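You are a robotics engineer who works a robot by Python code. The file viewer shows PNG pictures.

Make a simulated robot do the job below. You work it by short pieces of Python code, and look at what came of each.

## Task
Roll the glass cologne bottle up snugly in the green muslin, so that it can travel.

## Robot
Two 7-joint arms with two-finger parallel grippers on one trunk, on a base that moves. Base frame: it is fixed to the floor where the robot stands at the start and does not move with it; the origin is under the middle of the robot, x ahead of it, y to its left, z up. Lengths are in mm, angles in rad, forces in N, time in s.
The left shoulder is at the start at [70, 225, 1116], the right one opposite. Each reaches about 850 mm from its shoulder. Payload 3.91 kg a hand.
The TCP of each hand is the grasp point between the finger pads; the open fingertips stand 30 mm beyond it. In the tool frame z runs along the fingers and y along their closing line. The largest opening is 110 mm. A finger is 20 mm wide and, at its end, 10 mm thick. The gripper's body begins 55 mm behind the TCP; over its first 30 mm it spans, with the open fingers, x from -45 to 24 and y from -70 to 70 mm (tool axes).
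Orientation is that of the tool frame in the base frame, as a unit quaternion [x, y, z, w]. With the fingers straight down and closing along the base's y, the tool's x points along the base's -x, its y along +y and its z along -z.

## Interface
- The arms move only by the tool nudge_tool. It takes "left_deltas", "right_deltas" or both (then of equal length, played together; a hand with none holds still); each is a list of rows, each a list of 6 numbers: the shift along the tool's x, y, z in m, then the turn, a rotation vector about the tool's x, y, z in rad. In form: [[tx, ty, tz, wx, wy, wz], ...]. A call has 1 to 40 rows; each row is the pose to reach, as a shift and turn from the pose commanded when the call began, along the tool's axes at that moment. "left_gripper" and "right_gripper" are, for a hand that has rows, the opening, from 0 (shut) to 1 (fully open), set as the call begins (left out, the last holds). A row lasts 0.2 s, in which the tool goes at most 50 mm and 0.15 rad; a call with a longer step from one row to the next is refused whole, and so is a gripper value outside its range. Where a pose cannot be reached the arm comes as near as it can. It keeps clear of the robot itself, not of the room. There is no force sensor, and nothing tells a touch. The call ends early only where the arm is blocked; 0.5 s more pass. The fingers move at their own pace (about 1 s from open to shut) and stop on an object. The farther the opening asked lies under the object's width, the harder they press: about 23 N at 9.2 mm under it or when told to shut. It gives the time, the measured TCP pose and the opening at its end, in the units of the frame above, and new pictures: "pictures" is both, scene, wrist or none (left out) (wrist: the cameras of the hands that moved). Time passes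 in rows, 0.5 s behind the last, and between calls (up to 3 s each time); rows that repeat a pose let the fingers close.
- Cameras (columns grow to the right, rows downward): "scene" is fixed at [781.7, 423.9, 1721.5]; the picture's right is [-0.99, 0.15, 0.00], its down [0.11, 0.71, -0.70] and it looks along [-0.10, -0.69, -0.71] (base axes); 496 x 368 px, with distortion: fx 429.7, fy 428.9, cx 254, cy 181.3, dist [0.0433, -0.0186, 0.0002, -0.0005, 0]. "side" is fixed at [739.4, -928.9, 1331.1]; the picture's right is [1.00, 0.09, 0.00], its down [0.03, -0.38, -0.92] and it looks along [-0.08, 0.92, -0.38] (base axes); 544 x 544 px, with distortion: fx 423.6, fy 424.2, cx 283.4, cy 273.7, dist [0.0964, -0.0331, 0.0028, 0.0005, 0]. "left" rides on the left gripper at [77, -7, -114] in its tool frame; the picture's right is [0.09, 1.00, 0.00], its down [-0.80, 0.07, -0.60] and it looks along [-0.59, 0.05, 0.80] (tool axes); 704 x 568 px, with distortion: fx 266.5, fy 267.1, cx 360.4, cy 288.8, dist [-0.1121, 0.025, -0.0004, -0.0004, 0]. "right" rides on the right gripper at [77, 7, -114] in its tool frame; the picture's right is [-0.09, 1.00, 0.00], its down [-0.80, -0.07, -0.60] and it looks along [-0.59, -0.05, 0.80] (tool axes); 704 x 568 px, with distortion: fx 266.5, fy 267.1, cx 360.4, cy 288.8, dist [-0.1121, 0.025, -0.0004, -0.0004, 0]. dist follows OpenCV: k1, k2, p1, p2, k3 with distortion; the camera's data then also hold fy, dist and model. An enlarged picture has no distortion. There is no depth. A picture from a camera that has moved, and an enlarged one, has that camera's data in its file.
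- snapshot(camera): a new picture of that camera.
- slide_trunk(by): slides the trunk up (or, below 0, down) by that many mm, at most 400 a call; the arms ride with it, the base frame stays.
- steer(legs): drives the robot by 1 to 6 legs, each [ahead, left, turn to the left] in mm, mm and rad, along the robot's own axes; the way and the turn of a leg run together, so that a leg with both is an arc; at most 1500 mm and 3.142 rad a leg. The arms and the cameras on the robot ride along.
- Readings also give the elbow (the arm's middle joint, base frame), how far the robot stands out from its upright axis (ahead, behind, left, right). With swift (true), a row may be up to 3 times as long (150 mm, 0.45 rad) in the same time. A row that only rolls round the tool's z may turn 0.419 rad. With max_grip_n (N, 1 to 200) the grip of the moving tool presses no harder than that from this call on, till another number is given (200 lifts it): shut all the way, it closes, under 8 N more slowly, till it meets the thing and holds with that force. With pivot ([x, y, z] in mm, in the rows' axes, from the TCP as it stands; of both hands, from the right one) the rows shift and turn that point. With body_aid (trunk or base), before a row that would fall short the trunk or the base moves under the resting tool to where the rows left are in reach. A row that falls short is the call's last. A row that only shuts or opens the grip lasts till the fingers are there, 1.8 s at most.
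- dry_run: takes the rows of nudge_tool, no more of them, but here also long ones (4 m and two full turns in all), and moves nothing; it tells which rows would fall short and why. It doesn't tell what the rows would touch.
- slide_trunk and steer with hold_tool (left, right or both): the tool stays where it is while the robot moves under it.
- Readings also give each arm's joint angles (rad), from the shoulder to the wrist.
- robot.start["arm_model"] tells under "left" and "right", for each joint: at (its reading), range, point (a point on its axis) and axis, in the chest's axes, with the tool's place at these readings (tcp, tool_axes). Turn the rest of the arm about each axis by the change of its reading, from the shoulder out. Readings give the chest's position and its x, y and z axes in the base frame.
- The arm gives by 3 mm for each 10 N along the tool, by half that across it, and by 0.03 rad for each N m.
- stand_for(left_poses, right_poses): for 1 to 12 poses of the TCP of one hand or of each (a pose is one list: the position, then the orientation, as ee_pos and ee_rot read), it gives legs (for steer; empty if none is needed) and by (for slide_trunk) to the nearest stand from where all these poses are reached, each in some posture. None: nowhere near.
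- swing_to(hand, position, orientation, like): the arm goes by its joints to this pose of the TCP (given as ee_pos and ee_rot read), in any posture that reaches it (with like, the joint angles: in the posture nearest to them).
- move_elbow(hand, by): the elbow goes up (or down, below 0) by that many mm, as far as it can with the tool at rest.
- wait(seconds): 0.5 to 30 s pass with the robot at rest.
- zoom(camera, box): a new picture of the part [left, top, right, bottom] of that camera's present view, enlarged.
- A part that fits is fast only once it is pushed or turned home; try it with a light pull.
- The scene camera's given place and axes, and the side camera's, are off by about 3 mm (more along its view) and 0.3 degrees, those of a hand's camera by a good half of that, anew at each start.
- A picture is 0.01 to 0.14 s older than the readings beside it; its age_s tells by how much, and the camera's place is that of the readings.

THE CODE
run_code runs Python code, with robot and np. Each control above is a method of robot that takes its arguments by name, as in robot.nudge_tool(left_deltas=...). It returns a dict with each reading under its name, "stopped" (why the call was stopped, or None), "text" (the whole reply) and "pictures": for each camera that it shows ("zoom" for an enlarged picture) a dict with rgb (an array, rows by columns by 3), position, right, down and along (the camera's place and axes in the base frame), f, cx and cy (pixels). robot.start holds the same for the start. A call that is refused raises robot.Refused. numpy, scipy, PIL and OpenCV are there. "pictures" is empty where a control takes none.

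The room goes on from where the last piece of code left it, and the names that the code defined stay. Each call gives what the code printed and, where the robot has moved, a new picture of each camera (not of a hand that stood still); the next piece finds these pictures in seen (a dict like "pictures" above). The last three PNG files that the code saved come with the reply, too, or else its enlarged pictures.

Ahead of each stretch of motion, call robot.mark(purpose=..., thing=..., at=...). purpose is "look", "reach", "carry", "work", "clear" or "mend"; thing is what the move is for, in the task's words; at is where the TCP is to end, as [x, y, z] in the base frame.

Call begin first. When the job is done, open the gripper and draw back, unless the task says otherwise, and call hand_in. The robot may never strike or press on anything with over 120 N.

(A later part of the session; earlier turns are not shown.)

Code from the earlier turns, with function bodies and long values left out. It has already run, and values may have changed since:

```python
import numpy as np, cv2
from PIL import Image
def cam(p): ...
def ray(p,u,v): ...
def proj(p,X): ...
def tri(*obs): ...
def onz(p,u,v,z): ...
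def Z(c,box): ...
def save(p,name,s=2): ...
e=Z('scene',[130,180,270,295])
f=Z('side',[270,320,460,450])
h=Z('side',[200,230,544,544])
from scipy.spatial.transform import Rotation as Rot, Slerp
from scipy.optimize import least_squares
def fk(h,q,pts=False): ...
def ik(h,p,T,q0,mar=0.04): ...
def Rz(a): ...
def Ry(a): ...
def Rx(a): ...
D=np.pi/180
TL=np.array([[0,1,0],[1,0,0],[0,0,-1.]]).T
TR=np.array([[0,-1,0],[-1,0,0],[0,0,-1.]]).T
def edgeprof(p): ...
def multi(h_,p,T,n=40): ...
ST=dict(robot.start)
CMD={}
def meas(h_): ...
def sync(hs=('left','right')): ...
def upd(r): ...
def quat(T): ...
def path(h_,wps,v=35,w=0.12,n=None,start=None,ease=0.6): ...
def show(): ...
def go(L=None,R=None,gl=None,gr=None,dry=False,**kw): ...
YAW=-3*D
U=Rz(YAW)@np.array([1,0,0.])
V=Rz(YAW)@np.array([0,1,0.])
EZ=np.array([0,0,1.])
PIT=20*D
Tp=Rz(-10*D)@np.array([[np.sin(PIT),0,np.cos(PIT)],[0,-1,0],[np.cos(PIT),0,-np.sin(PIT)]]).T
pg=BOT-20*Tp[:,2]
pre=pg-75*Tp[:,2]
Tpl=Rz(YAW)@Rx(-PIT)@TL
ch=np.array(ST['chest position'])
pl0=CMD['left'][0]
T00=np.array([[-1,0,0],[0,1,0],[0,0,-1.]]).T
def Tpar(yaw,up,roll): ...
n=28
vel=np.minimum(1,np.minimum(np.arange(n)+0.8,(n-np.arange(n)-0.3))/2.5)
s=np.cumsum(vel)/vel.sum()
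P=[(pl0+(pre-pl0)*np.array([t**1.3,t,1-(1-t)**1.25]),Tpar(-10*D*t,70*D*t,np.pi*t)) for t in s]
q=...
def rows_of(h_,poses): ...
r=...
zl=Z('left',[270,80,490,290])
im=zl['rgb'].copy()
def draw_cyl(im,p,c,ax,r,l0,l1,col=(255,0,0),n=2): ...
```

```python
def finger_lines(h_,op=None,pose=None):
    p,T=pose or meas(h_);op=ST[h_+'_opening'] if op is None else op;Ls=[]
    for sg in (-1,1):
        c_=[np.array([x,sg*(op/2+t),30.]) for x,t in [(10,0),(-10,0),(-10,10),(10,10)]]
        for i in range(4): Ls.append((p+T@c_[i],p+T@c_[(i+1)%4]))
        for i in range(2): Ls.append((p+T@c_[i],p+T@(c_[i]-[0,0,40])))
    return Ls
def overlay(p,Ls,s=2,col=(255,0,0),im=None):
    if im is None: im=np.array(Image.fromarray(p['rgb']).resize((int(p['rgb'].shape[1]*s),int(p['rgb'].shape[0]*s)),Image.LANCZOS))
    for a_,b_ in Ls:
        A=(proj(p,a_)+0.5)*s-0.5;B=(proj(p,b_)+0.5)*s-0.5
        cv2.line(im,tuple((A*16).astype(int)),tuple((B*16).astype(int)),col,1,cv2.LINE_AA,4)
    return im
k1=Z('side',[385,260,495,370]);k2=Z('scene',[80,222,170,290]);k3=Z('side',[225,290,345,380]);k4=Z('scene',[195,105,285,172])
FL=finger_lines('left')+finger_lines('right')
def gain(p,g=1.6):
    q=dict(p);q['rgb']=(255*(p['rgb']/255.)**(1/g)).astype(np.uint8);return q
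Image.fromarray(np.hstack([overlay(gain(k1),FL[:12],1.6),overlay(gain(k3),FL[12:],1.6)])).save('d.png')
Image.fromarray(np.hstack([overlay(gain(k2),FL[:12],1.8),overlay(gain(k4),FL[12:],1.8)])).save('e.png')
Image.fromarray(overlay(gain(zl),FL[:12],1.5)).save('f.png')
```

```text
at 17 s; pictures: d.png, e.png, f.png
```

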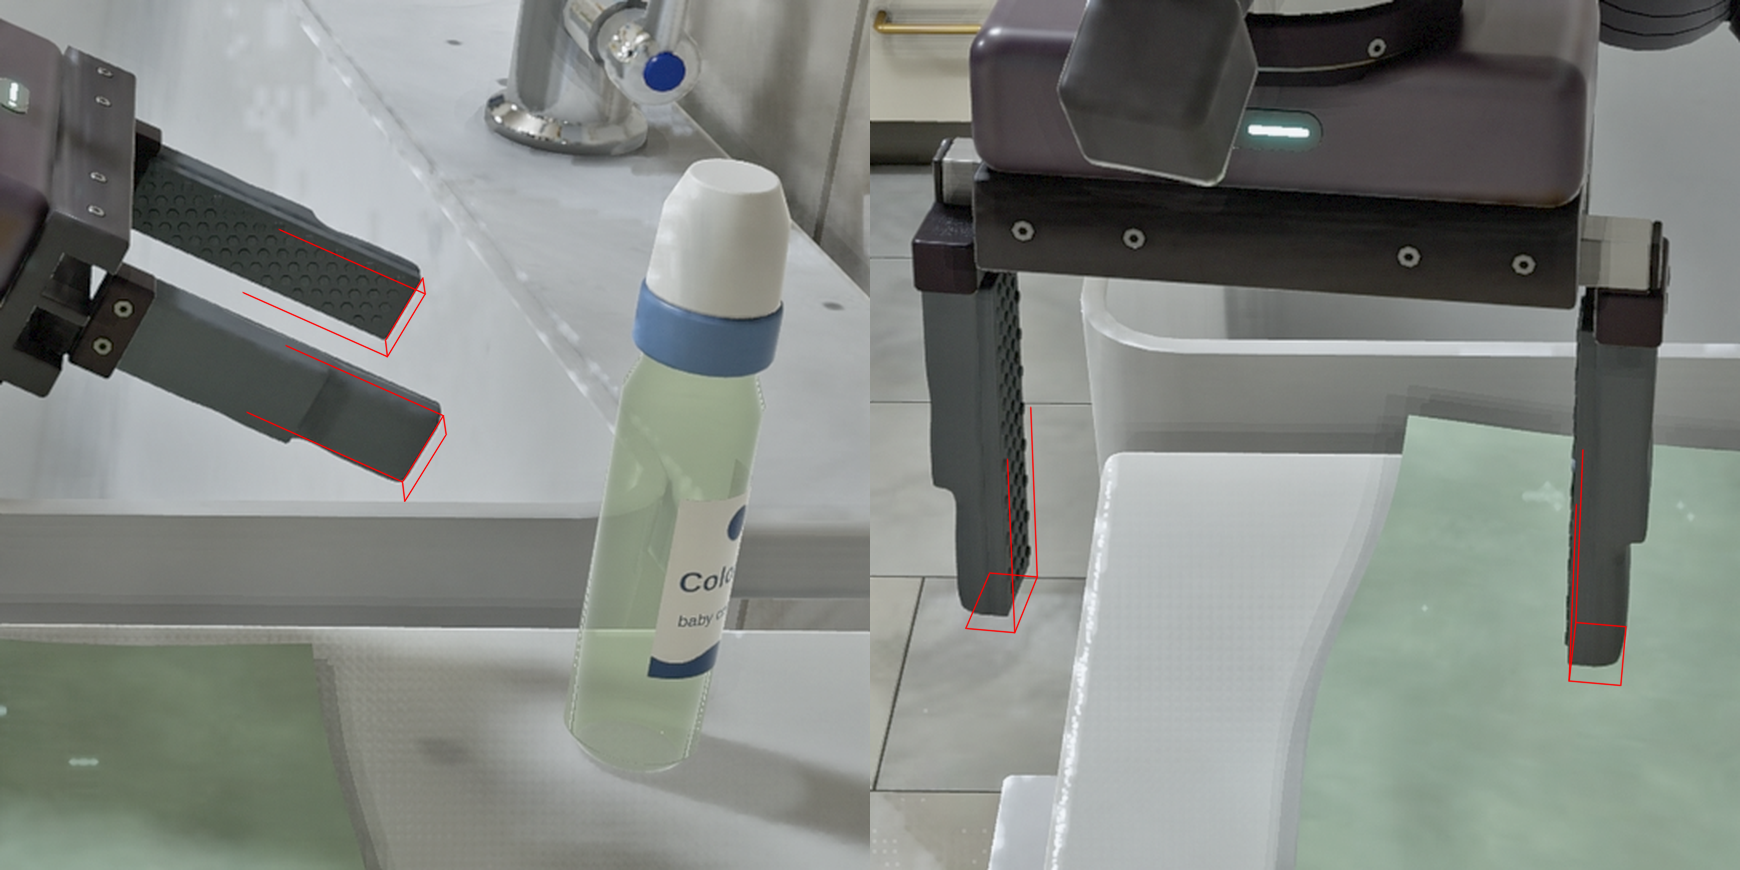

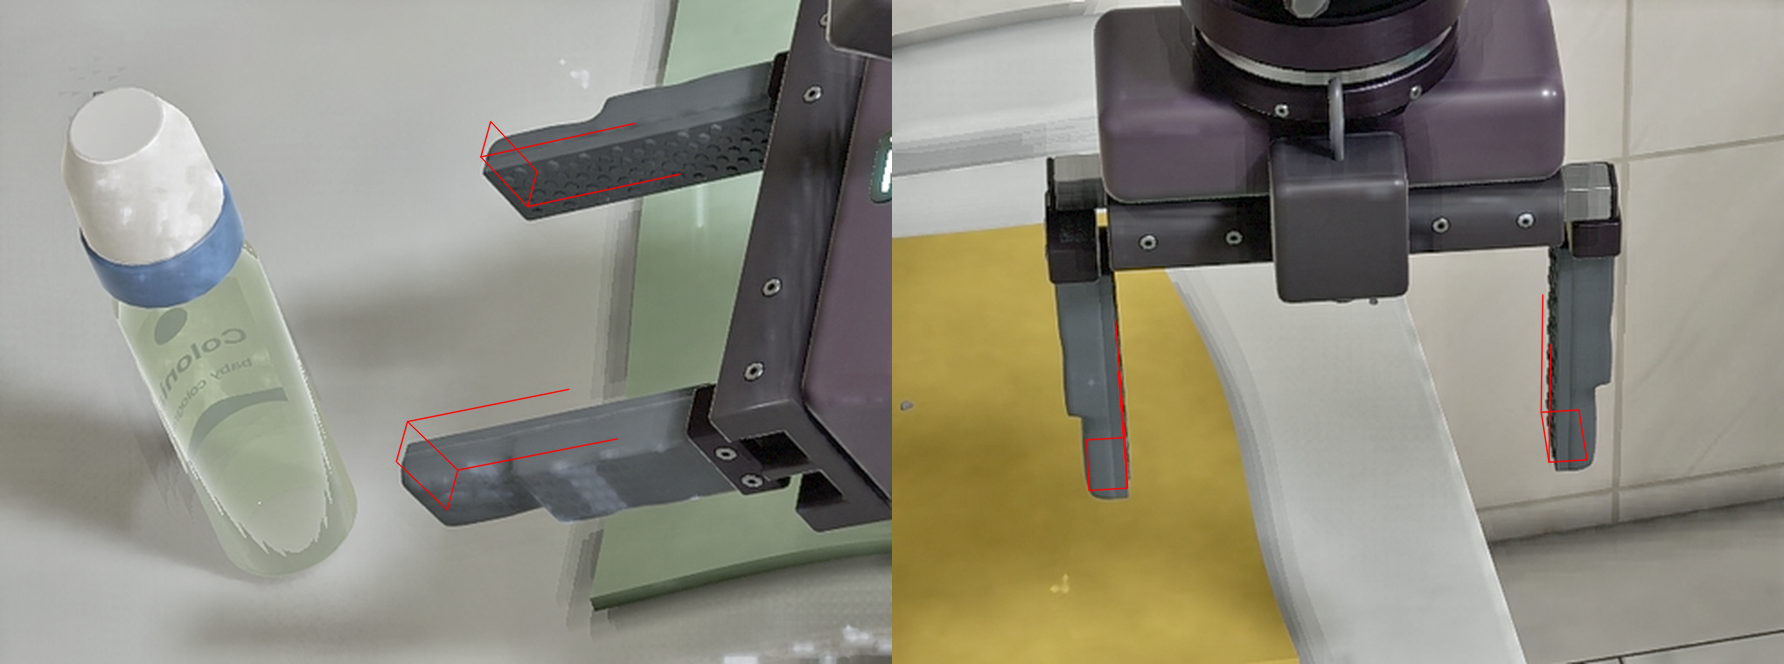

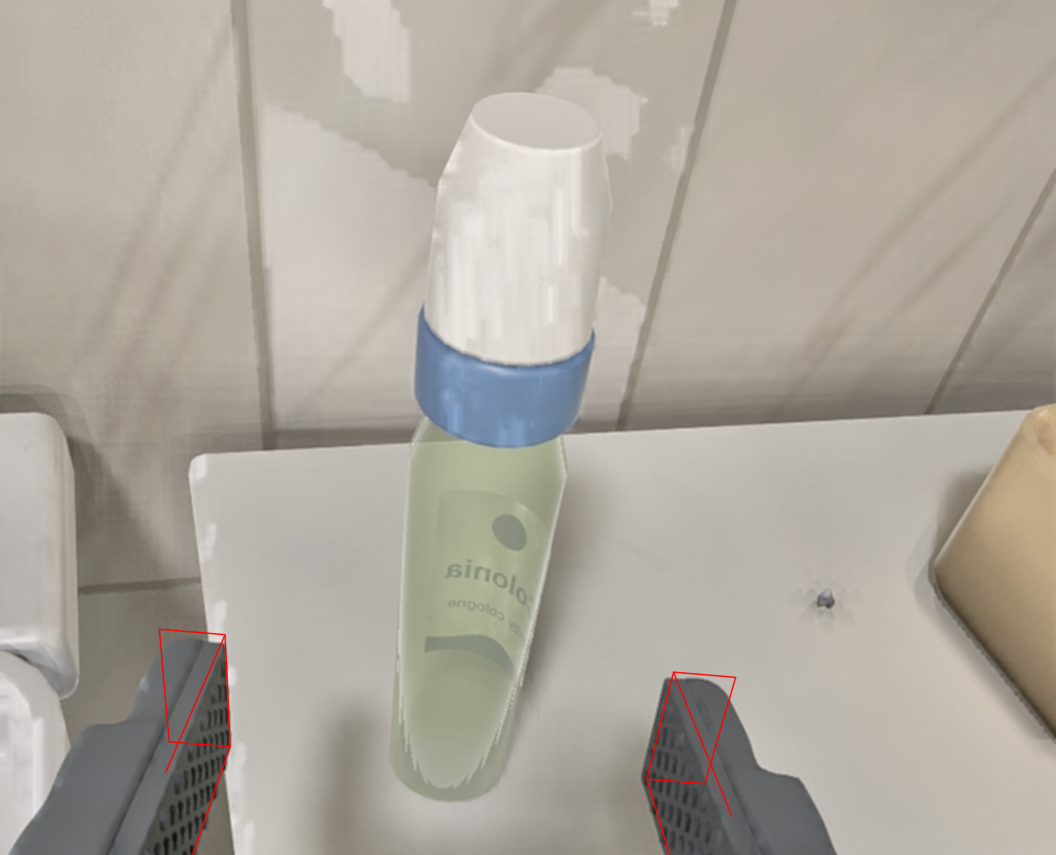

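```python
COR={k:np.zeros(6) for k in ('scene','side','left','right')}
def corr(p,name,x=None):
    x=COR[name] if x is None else x
    M=np.array([p['right'],p['down'],p['along']],float).T
    q=dict(p);q['position']=np.array(p['position'],float)+M@x[:3]
    M2=M@Rot.from_rotvec(x[3:]).as_matrix();q['right'],q['down'],q['along']=M2.T
    return q
pl,Tl=meas('left');pr,Tr=meas('right')
def px(u,v,s): return ((u+0.5)/s-0.5,(v+0.5)/s-0.5)
KN=[(k1,'side',pl+Tl@[-10,-35.1,29.5],px(386,340,1.6)),(k1,'side',pl+Tl@[-10,43,29.5],px(402,483,1.6)),
(k3,'side',pr+Tr@[10,55.1,29.5],px(1008-870,616,1.6)),(k3,'side',pr+Tr@[10,-55.1,29.5],px(1568-870,665,1.6)),
(k2,'scene',pl+Tl@[-10,35.1,29.5],px(528,220,1.8)),(k2,'scene',pl+Tl@[10,35.1,29.5],px(483,172,1.8)),
(k4,'scene',pr+Tr@[-10,-55.1,29.5],px(1128-892,498,1.8)),(k4,'scene',pr+Tr@[-10,55.1,29.5],px(1556-892,470,1.8)),
(zl,'left',pl+Tl@[10,-35.1,29.5],px(224,642,1.5)),(zl,'left',pl+Tl@[10,35.1,29.5],px(666,679,1.5))]
PT={'cap':[(zl,'left',px(536,121,1.5)),(k1,'side',px(733,177,1.6)),(k2,'scene',px(116,125,1.8))],
'spot':[(e,'scene',px(106,29,2)),(h,'side',px(906,817,2))],
'c1':[(e,'scene',px(837,598,2)),(f,'side',px(170,246,2))],'c2':[(e,'scene',px(114,660,2)),(f,'side',px(884,298,2))],
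'c3':[(e,'scene',px(174,115,2)),(f,'side',px(1027,810,2))],'c4':[(e,'scene',px(787,73,2)),(f,'side',px(59,724,2))],
'spot3':[(e,'scene',px(49,584,2)),(f,'side',px(978,375,2))]}
Ls=seen['left'];PT['spot'].append((Ls,'left',(604.5,291)));PT['c3'].append((Ls,'left',(584,317)))
names=list(COR);keys=list(PT)
X0=np.array([tri(*[(p,*uv) for p,_,uv in PT[k]])[0] for k in keys])
def res(x):
    C_={n:x[6*i:6*i+6] for i,n in enumerate(names)};X=x[24:].reshape(-1,3);r=[]
    for n in names:
        sp,sr=(2.0,0.2*D) if n in('scene','side') else (1.1,0.11*D)
        r+=list(C_[n][:3]/np.array([sp,sp,sp*1.6]))+list(C_[n][3:]/sr)
    def one(p,n,Xw,uv,sig):
        q=corr(p,n,C_[n]);dist=(Xw-q['position'])@q['along'];return list((proj(q,Xw)-uv)*dist/q['f']/sig)
    for p,n,Xw,uv in KN: r+=one(p,n,Xw,uv,0.6)
    for k,Xw in zip(keys,X):
        for p,n,uv in PT[k]: r+=one(p,n,Xw,uv,0.5 if p is not Ls else 1.2)
    return np.array(r)
sol=least_squares(res,np.r_[np.zeros(24),X0.ravel()])
for i,n in enumerate(names): COR[n]=sol.x[6*i:6*i+6];print(n,COR[n][:3].round(1),(COR[n][3:]/D).round(2))
for k,Xw in zip(keys,sol.x[24:].reshape(-1,3)): print(k,Xw.round(1))
print(sol.fun[24:].round(1))
def Z(c_,box): return corr(robot.zoom(camera=c_,box=box)['pictures']['zoom'],c_)
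```

```text
scene [ 0.5 -1.   4.3] [ 0.1 -0.1 -0. ]
side [0.7 0.9 1.5] [-0.19 -0.01  0.01]
left [ 0.3 -0.2 -3.5] [-0.02  0.06  0.07]
right [ 0.  0. -0.] [-0. -0.  0.]
cap [1032.3 -168.8 1007. ]
spot [ 975.4 -458.6  851. ]
c1 [ 701.7 -122.7  855.6]
c2 [ 960.6 -136.   855.4]
c3 [ 944.1 -396.7  857.3]
c4 [ 685.  -384.3  855. ]
spot3 [ 985.8 -175.   849.9]
[-0.5  0.4 -0.2 -0.7  0.9  0.3 -0.5 -0.   0.3  0.2 -0.4 -0.5  1.2 -0.5
 -0.8  0.3  0.4 -0.1 -0.2 -0.4 -0.3 -0.4  0.4  0.3  0.7  0.1  0.2  0.2
  0.6 -0.2  0.4  1.   0.3 -0.1  0.4  0.  -0.7 -0.1 -0.7  0.1 -0.6  0.1
 -0.2  0.   0.5  0.9 -0.6  0.1 -0.6 -0.1  0.5  0.1  0.5 -0.1]
at 17 s; pictures: none, as the robot has not moved
```

```python
BOT=np.array([1033.0,-168.7,923.]);pg=BOT-19*Tp[:,2]
robot.mark(purpose='reach',thing='glass cologne bottle',at=pg.tolist())
P=path('left',[(pg-35*Tp[:,2],Tp),(pg,Tp)],v=22)
r=go(L=P)
r=go(L=[P[-1]],gl=0,max_grip_n=20)
zl=Z('left',[250,60,500,330]);save(zl,'d.png',1.3)
k1=Z('side',[410,260,520,370]);save(k1,'e.png',1.3)
```

```text
left [1017.  -166.4  930.4] err [ 1.6 -0.8  0.9] [0.002 0.002 0.   ] open 70.2 q [ 1.82  0.53 -2.17  1.63 -0.2  -0.73 -0.94] elb [645.8, 116.1, 1168.9]
right [ 692.9 -411.9 1008.9] err [ 0.  -0.1  0. ] [0. 0. 0.] open 110.2 q [ 2.53  0.72 -2.09  2.18 -1.32  0.65  1.41] elb [527.5, -656.6, 1304.4]
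t 18.9 chest [317.1, -248.2, 1115.9] stopped None
left [1016.4 -164.7  930.9] err [1.  0.9 1.4] [ 0.001 -0.001 -0.005] open 31.4 q [ 1.82  0.53 -2.18  1.63 -0.19 -0.72 -0.95] elb [644.7, 118.3, 1173.1]
right [ 692.8 -411.9 1008.9] err [-0.1 -0.1  0. ] [0. 0. 0.] open 110.2 q [ 2.53  0.72 -2.09  2.18 -1.32  0.65  1.41] elb [527.5, -656.6, 1304.4]
t 20.7 chest [316.8, -248.1, 1115.9] stopped None
at 21 s; pictures: scene, left, side, d.png, e.png
```

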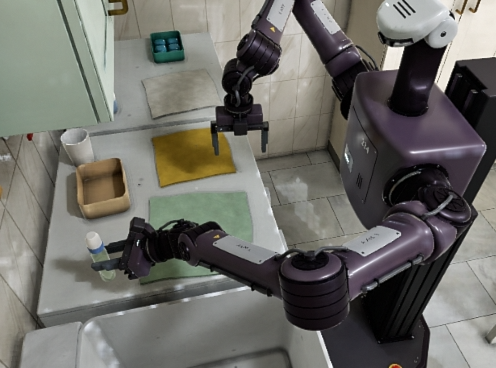

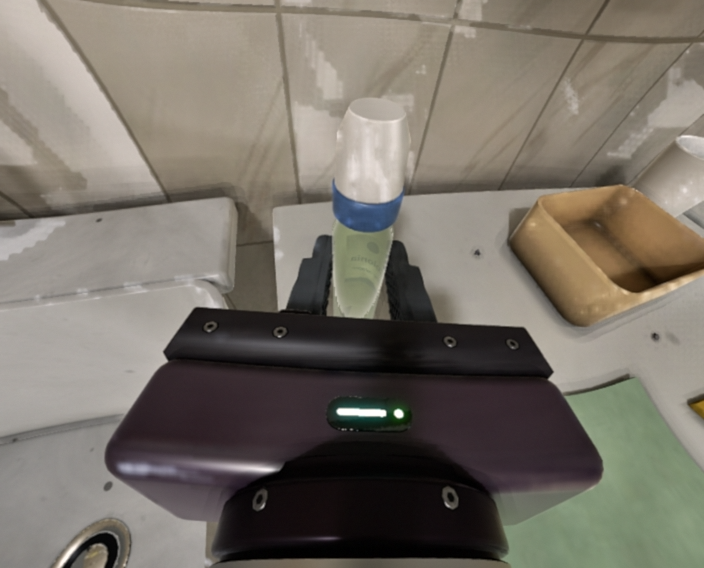

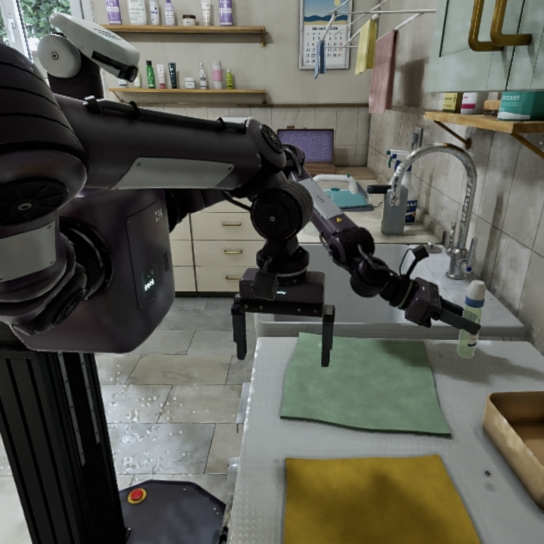

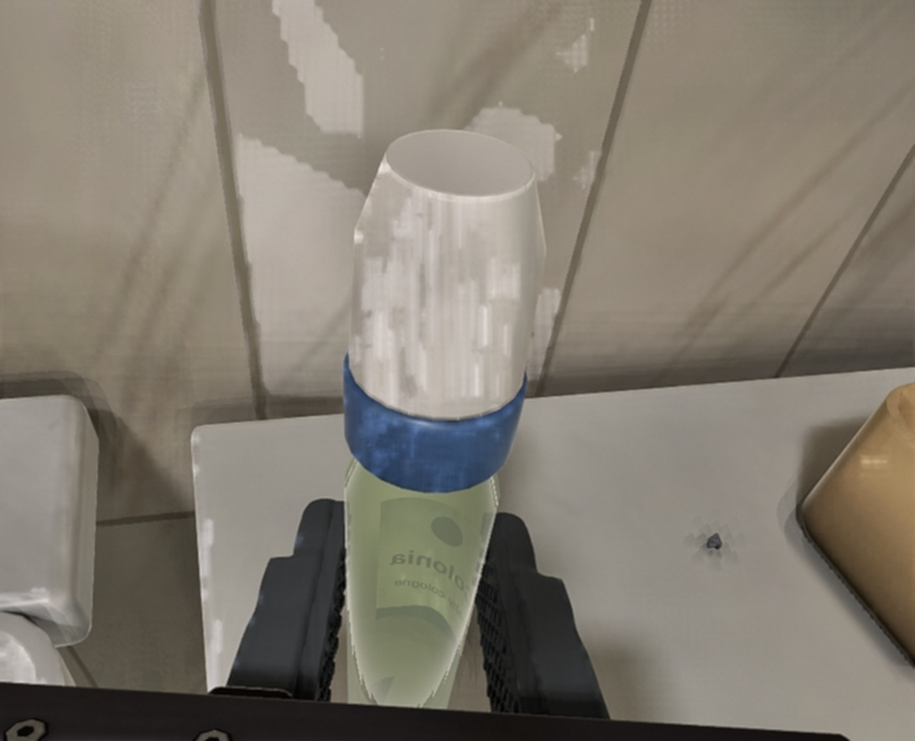

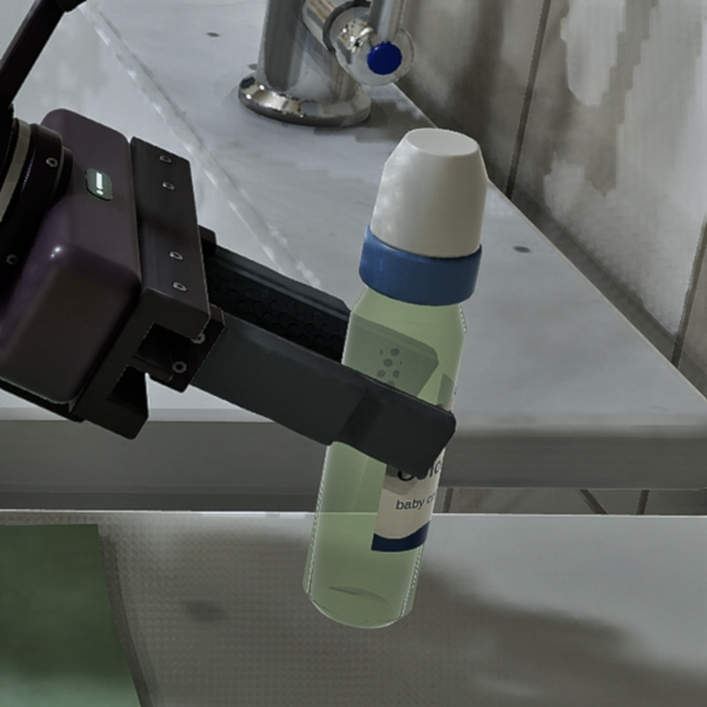

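```python
pl,Tl=meas('left')
cb_t=Tl.T@(np.array([1033.0,-168.7,928.5])-pl);ax_t=Tl.T@EZ
print(cb_t,ax_t)
Tpl=Rz(YAW)@Rx(-PIT)@TL
ax=Tpl@ax_t;Tpl=Rot.from_rotvec(np.cross(ax,V)).as_matrix()@Tpl
CB=np.array([813,-263,873.]);ppl=CB-Tpl@cb_t
sl=Slerp([0,1],Rot.from_matrix([CMD['left'][1],Tpl]))
p0=CMD['left'][0]
P=path('left',[(p0+[-8,-2,32],sl(0.02).as_matrix()),(p0+[-90,-40,48],sl(0.45).as_matrix()),(ppl+[14,6,50],sl(0.93).as_matrix()),(ppl+[0,0,8],Tpl)],v=28,w=0.12)
print(len(P),ppl)
print([round(float((p+T@(cb_t-78.5*ax_t))[2]-17*np.sqrt(1-(T@ax_t)[2]**2))) for p,T in P])
r=go(L=P+[(ppl,Tpl)],dry=True)
if 'every row is in reach' in r['text']:
    robot.mark(purpose='carry',thing='glass cologne bottle',at=ppl.tolist())
    r=go(L=P)
    k1=Z('side',[265,290,465,450]);save(k1,'d.png',1.6)
    k2=Z('scene',[130,180,280,295]);save(k2,'e.png',1.8)
```

```text
[ 3.56142329  0.96892811 16.84332041] [ 0.94000202 -0.00142241 -0.34116592]
24 [ 812.1614252  -260.55275852  890.04780929]
[858, 876, 881, 883, 885, 887, 889, 891, 893, 895, 897, 900, 902, 903, 905, 905, 906, 905, 904, 902, 900, 887, 871, 864]
every row is in reach
left [ 813.  -259.4  897.5] err [ 0.8  1.2 -0.5] [ 0.006  0.002 -0.008] open 31.4 q [ 1.77  0.4  -1.74  1.59 -1.15  0.32  1.21] elb [662.1, 79.2, 1172.1]
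right [ 693.  -411.9 1008.8] err [ 0.1 -0.1 -0.1] [0. 0. 0.] open 110.2 q [ 2.53  0.72 -2.09  2.18 -1.32  0.65  1.41] elb [527.5, -656.6, 1304.4]
t 25.8 chest [317.2, -248.4, 1116.1] stopped None
at 26 s; pictures: scene, left, side, d.png, e.png
```

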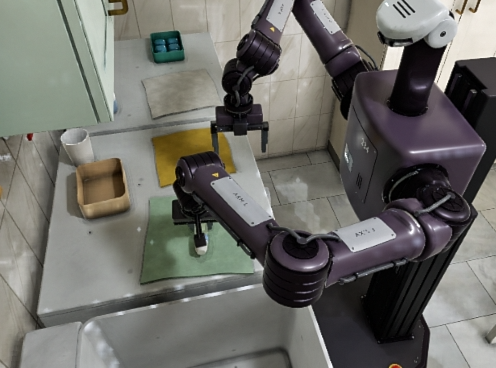

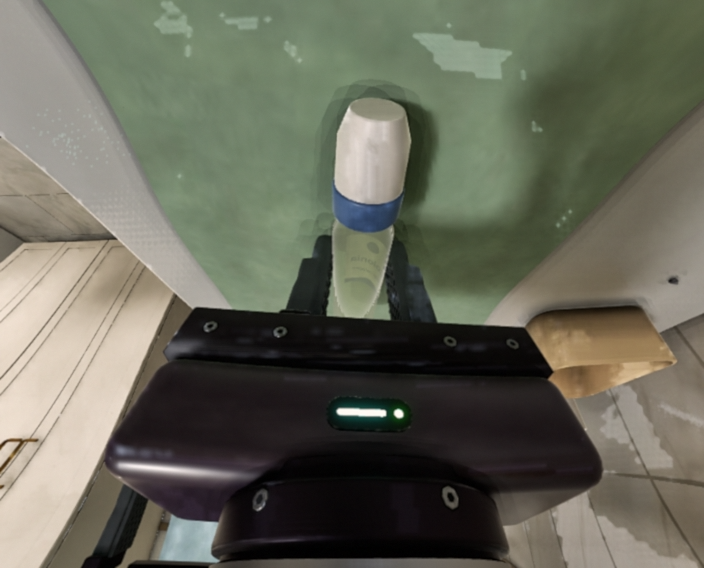

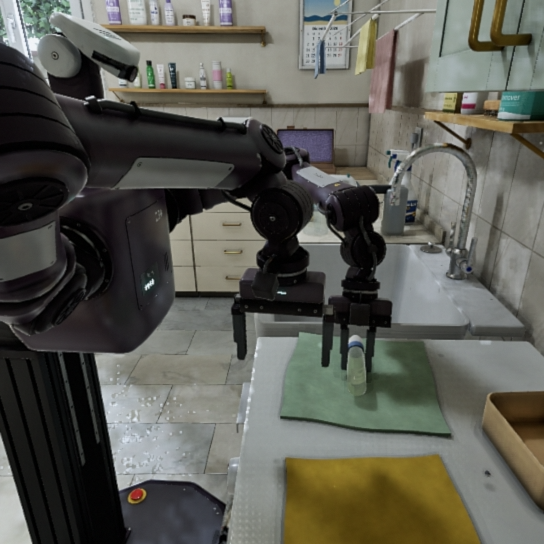

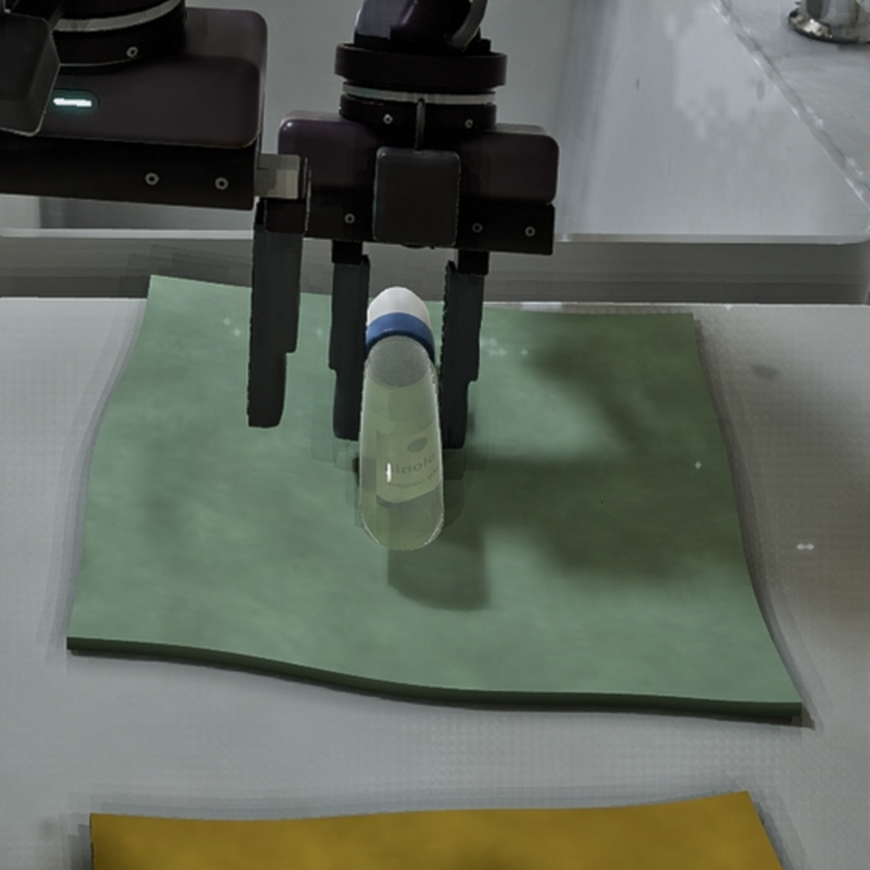

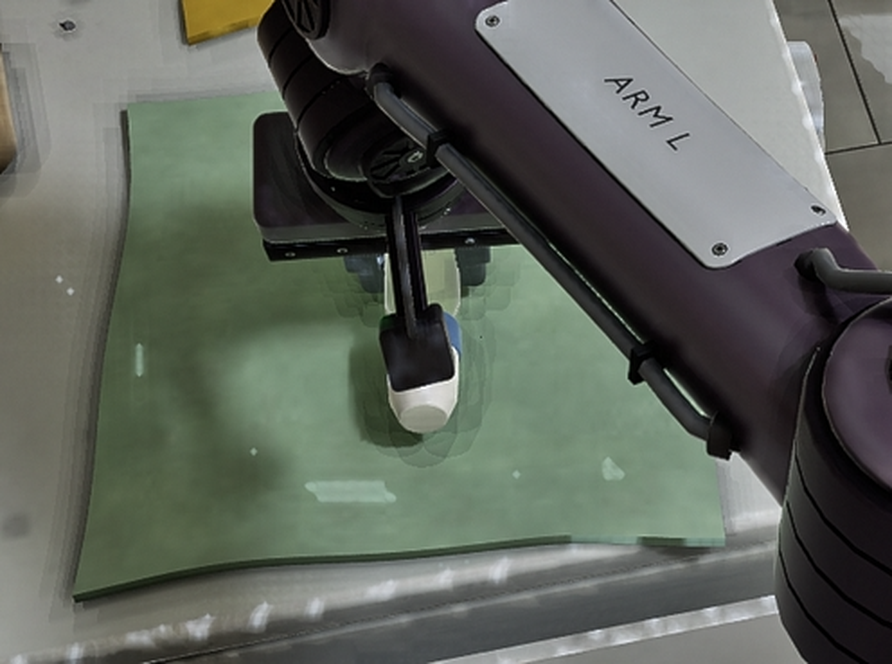

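```python
robot.mark(purpose='carry',thing='glass cologne bottle',at=(ppl-[0,0,1]).tolist())
r=go(L=[(ppl+[0,0,4],Tpl),(ppl+[0,0,1],Tpl),(ppl+[0,0,-1],Tpl)])
pl,Tl=meas('left');cb=pl+Tl@cb_t;print(cb,Tl@ax_t)
k1=Z('side',[315,325,405,415]);im=k1['rgb'].copy();draw_cyl(im,k1,cb,Tl@ax_t,16.5,-78.5,40);save(im,'d.png',1.6)
zl=Z('left',[250,60,500,330]);save(zl,'e.png',1.3)
```

```text
left [ 812.2 -258.3  887.9] err [ 0.   2.3 -1.1] [ 0.004  0.001 -0.007] open 31.4 q [ 1.76  0.4  -1.75  1.59 -1.14  0.3   1.2 ] elb [662.2, 78.0, 1167.0]
right [ 692.9 -411.9 1008.9] err [ 0.  -0.1  0. ] [0. 0. 0.] open 110.2 q [ 2.53  0.72 -2.09  2.18 -1.32  0.65  1.41] elb [527.5, -656.6, 1304.4]
t 26.8 chest [317.0, -248.5, 1116.1] stopped None
[ 813.00955941 -260.68598332  870.84210748] [0.05904223 0.99824799 0.00386889]
at 27 s; pictures: scene, left, side, d.png, e.png
```

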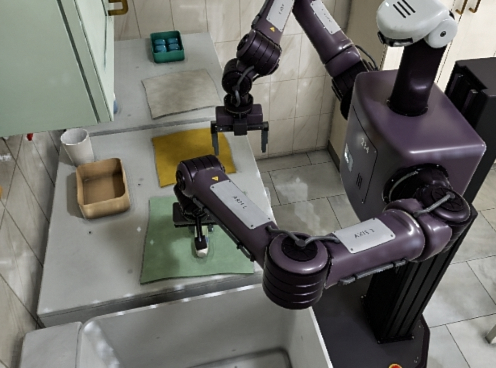

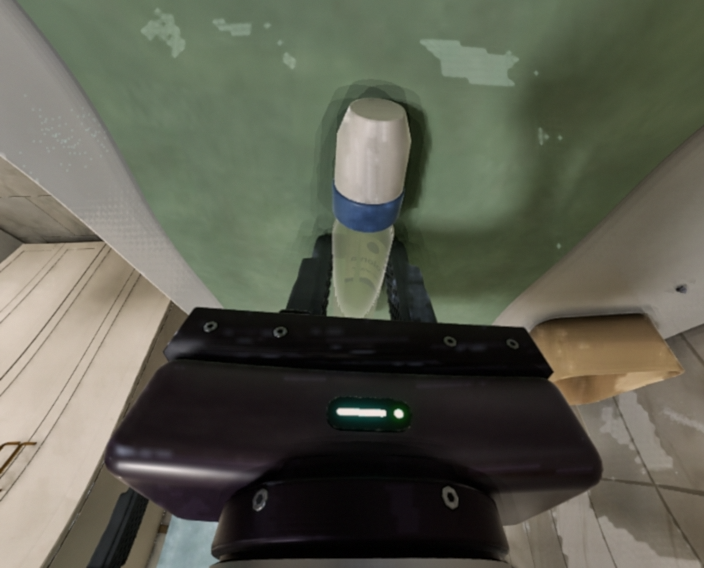

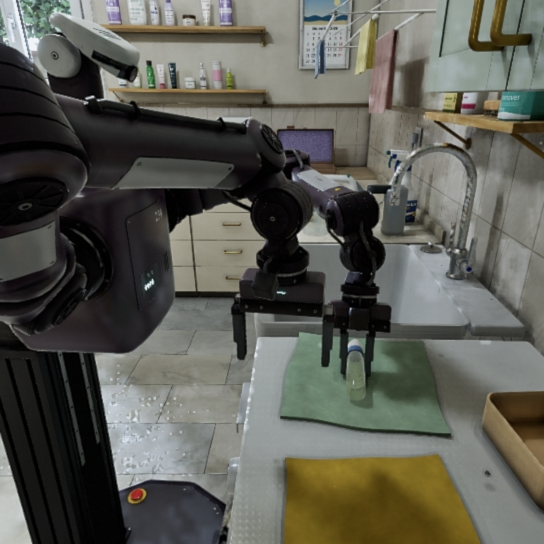

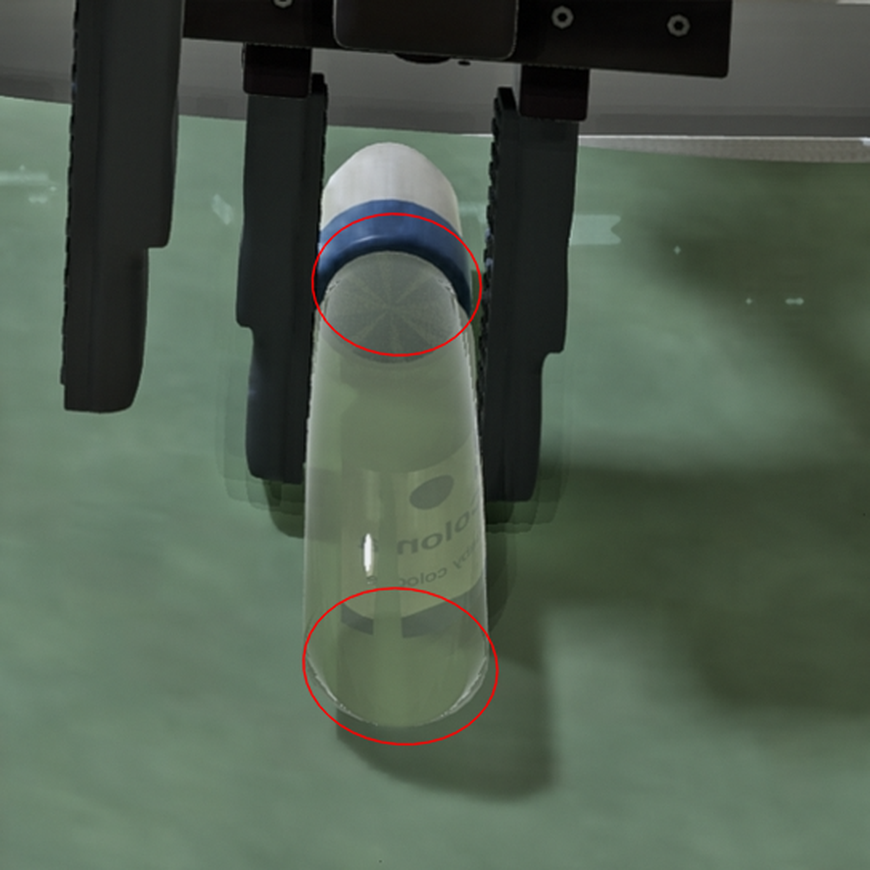

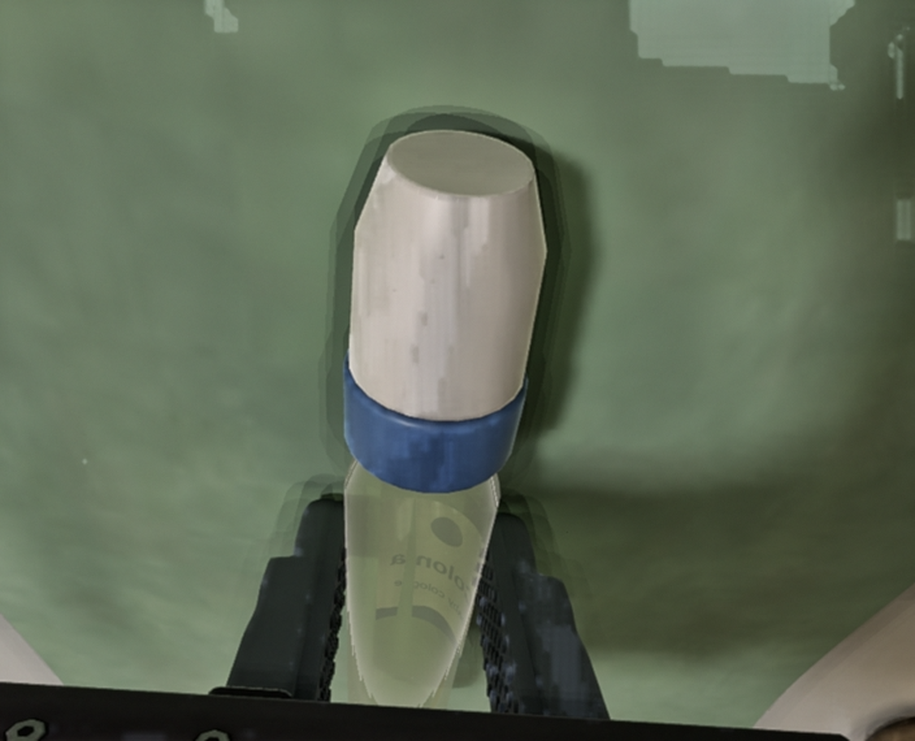

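```python
robot.mark(purpose='clear',thing='glass cologne bottle',at=CMD['left'][0].tolist())
r=go(L=[CMD['left']],gl=50)
k1=Z('side',[315,325,405,415]);im=k1['rgb'].copy();draw_cyl(im,k1,cb,Tl@ax_t,16,-78.5,40);save(im,'d.png',1.6)
zl=Z('left',[250,60,500,330]);save(zl,'e.png',1.3)
k2=Z('side',[265,290,465,450]);save(k2,'f.png',1.6)
```

```text
left [ 812.9 -259.2  887.3] err [ 0.7  1.4 -1.7] [0.006 0.001 0.001] open 50.3 q [ 1.75  0.4  -1.75  1.6  -1.14  0.3   1.21] elb [663.4, 77.4, 1163.1]
right [ 693.  -412.  1008.8] err [ 0.1 -0.2 -0.1] [0. 0. 0.] open 110.2 q [ 2.53  0.72 -2.09  2.18 -1.32  0.65  1.41] elb [527.5, -656.6, 1304.4]
t 27.5 chest [317.0, -248.5, 1116.1] stopped None
at 28 s; pictures: scene, left, side, d.png, e.png, f.png
```

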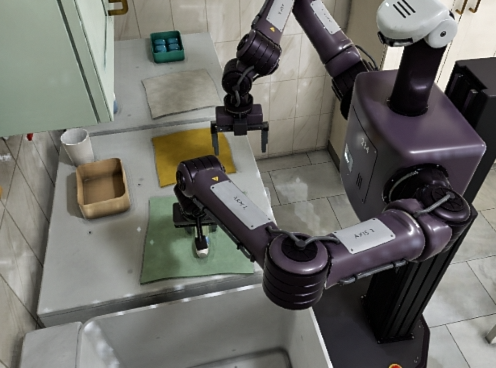

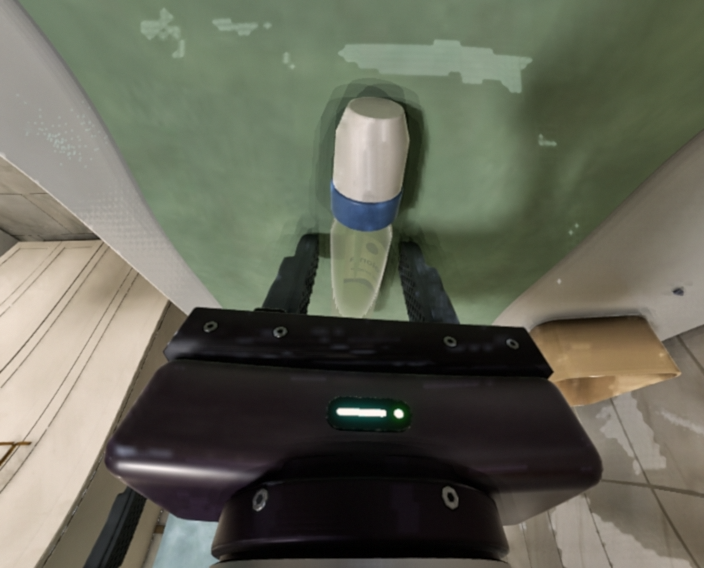

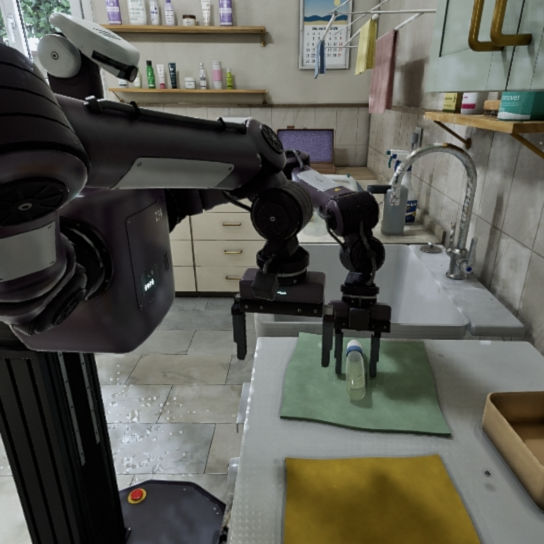

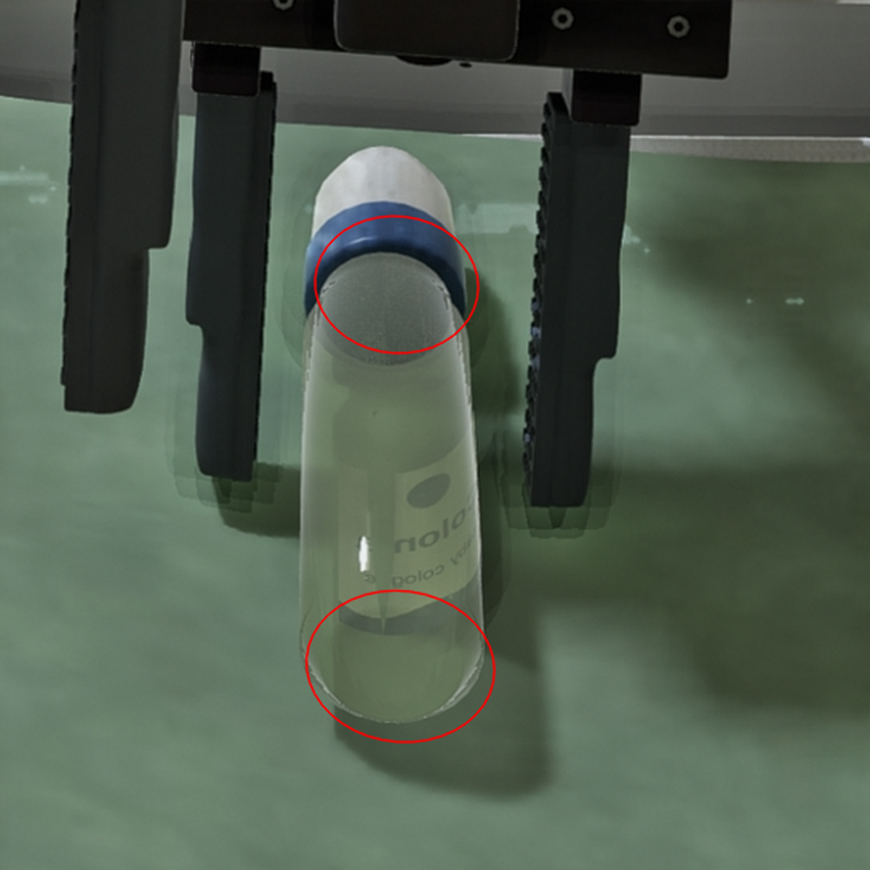

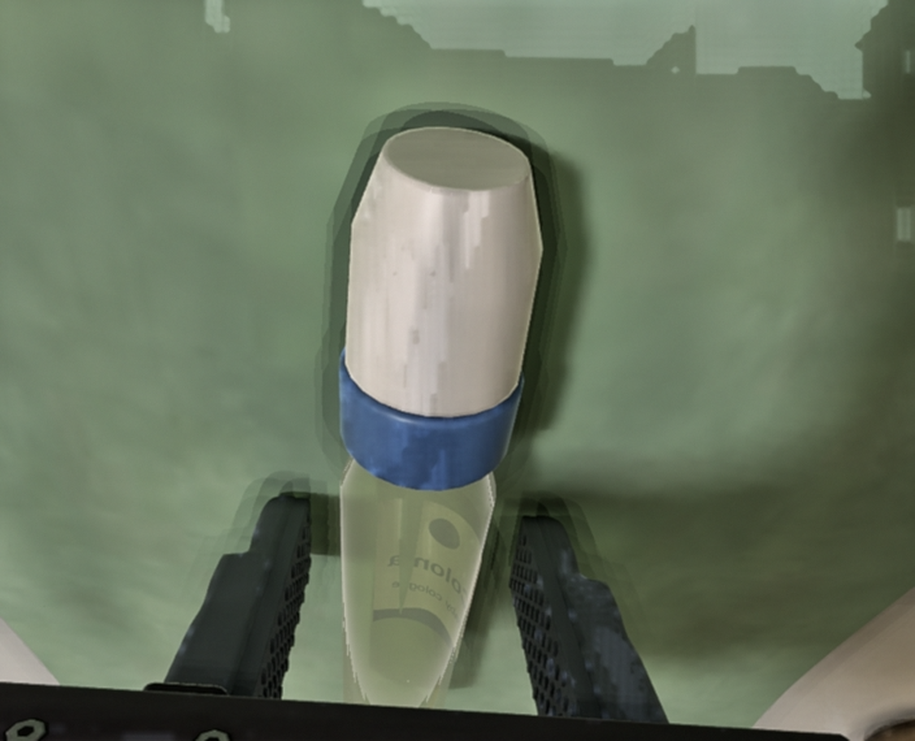

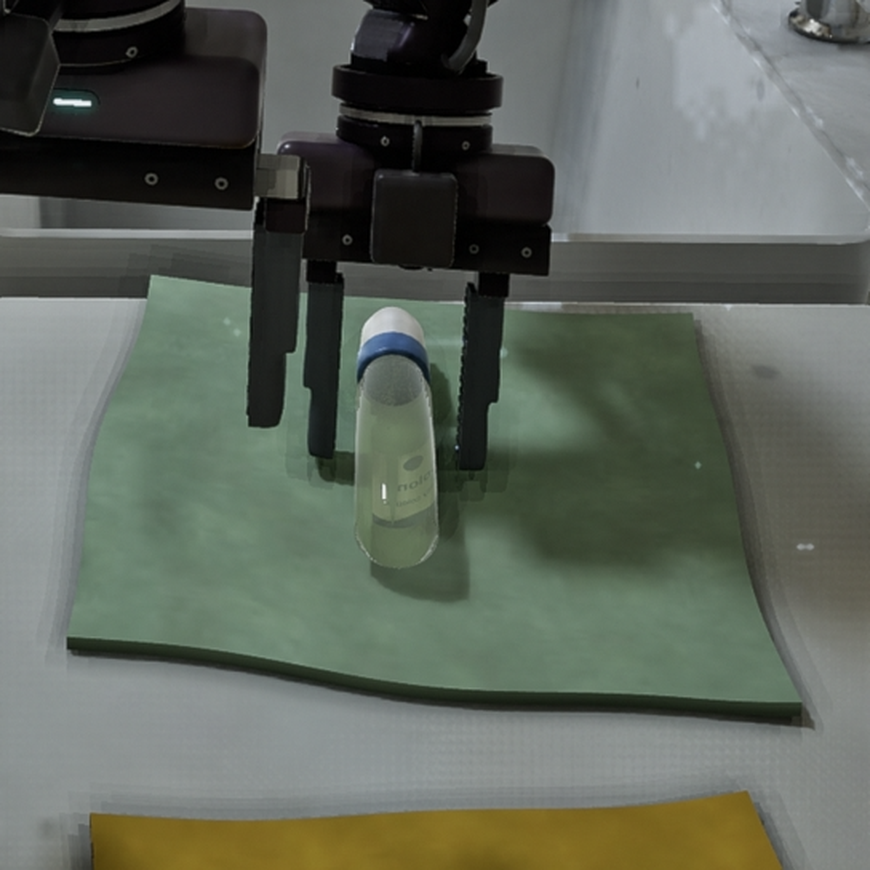

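```python
im=k2['rgb'].astype(int)
m=((im[...,1]-im[...,0])>12)&((im[...,1]-im[...,2])>10)
EDGE=[]
for v in range(176,396,6):
    u=np.argmax(m[v,:200]);EDGE.append(onz(k2,u-0.5,v,855.5))
EDGE=np.array(EDGE);print(EDGE[::3])
O=np.array([812,-261,0.])
def W(s,v,z): return O+s*U+v*V+z*EZ
Es=(EDGE-O)@U;Ev=(EDGE-O)@V;o_=np.argsort(Ev)
VH={'left':68,'right':-68};T0={'left':Rz(YAW)@TL,'right':Rz(YAW)@TR}
SE={h_:float(np.interp(VH[h_],Ev[o_],Es[o_])) for h_ in VH};print(SE)
def Th(h_,phi): return Rot.from_rotvec(V*phi*D).as_matrix()@T0[h_]
def tip_pose(h_,s,z,phi,off=0,v=None):
    # pose whose fingertip-plane point 'off' mm ahead of the middle is at (s,z)
    T=Th(h_,phi);fw=Rot.from_rotvec(V*phi*D).as_matrix()@U
    return (W(s,VH[h_] if v is None else v,z)-30*T[:,2]-off*fw,T)
OP=65
PIN={h_:tip_pose(h_,SE[h_]+58,854.3,-3,OP/2) for h_ in VH}
pl0,Tl0=CMD['left'];sl=Slerp([0,1],Rot.from_matrix([Tl0,PIN['left'][1]]))
PL=path('left',[(pl0+[-2,10,42],sl(0.1).as_matrix()),(PIN['left'][0]+[25,-12,48],sl(0.8).as_matrix()),(PIN['left'][0]+[0,0,10],PIN['left'][1])],v=25)
PR=path('right',[(PIN['right'][0]+[-4,-25,55],PIN['right'][1]),(PIN['right'][0]+[0,0,10],PIN['right'][1])],n=len(PL))
print(len(PL),PIN['left'][0],PIN['right'][0])
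print([round(float((a_[0]-b_[0])@V)) for a_,b_ in zip(PL,PR)])
r=go(L=PL+[PIN['left'],tip_pose('left',-30,930,10),tip_pose('left',15,895,25)],R=PR+[PIN['right'],tip_pose('right',-30,930,10),tip_pose('right',15,895,25)],dry=True)
```

```text
[[ 700.6 -130.1  855.5]
 [ 700.6 -156.9  855.5]
 [ 698.4 -182.5  855.5]
 [ 694.9 -206.9  855.5]
 [ 690.1 -230.2  855.5]
 [ 686.9 -252.3  855.5]
 [ 685.9 -273.2  855.5]
 [ 684.9 -293.1  855.5]
 [ 685.9 -311.9  855.5]
 [ 686.3 -329.9  855.5]
 [ 686.6 -347.2  855.5]
 [ 686.3 -363.8  855.5]
 [ 685.4 -379.8  855.5]]
{'left': -118.22327171971097, 'right': -122.35853736785603}
9 [ 721.43919946 -188.16059003  882.55796746] [ 710.191911   -323.75778367  882.55796746]
[153, 146, 139, 139, 144, 145, 141, 138, 136]
left hand would fall short: row 12 (row 12: the arm would meet the other arm; short by 23.0 mm and 0.087 rad; the last pose is in reach with the trunk moved by 50.0 mm; with body_aid the robot looks for a place from which the rows are in reach)
at 28 s; pictures: scene, side
```

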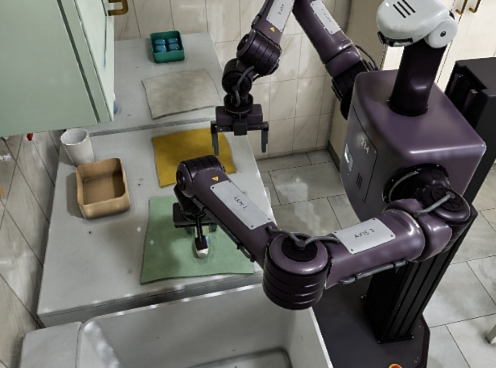

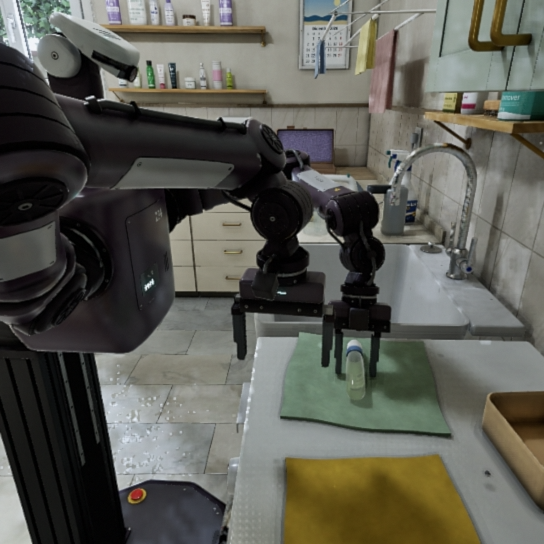

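```python
SG={'left':1,'right':-1}
def Th(h_,phi,lean=0): return Rot.from_rotvec(V*phi*D).as_matrix()@Rot.from_rotvec(-U*lean*D*SG[h_]).as_matrix()@T0[h_]
def tip_pose(h_,s,z,phi,off=0,v=None,lean=0):
    T=Th(h_,phi,lean);fw=Rot.from_rotvec(V*phi*D).as_matrix()@U
    return (W(s,VH[h_] if v is None else v,z)-30*T[:,2]-off*fw,T)
print(Th('left',0,10)[:,2])
for vh,lean,ph in [(68,10,25),(72,8,25),(72,10,30),(76,5,25),(72,12,35)]:
    VH={'left':vh,'right':-vh}
    SE={h_:float(np.interp(VH[h_],Ev[o_],Es[o_])) for h_ in VH}
    PIN={h_:tip_pose(h_,SE[h_]+58,854.3,-3,OP/2) for h_ in VH}
    ex={h_:[PIN[h_],tip_pose(h_,-30,915,10,lean=lean/2),tip_pose(h_,10,897,ph,lean=lean),tip_pose(h_,45,897,ph-8,lean=lean)] for h_ in VH}
    print(vh,lean,ph);r=go(L=PL+ex['left'],R=PR+ex['right'],dry=True)
```

```text
[-0.00908804 -0.1734102  -0.98480775]
68 10 25
every row is in reach
72 8 25
every row is in reach
72 10 30
every row is in reach
76 5 25
every row is in reach
72 12 35
left hand would fall short: row 12, 13 (row 12: joint 3 at its end (1 is at the shoulder); short by 9.0 mm and 0.07 rad; the last pose is in reach with the trunk moved by 150.0 mm; with body_aid the robot looks for a place from which the rows are in reach)
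at 28 s; pictures: scene, side
```

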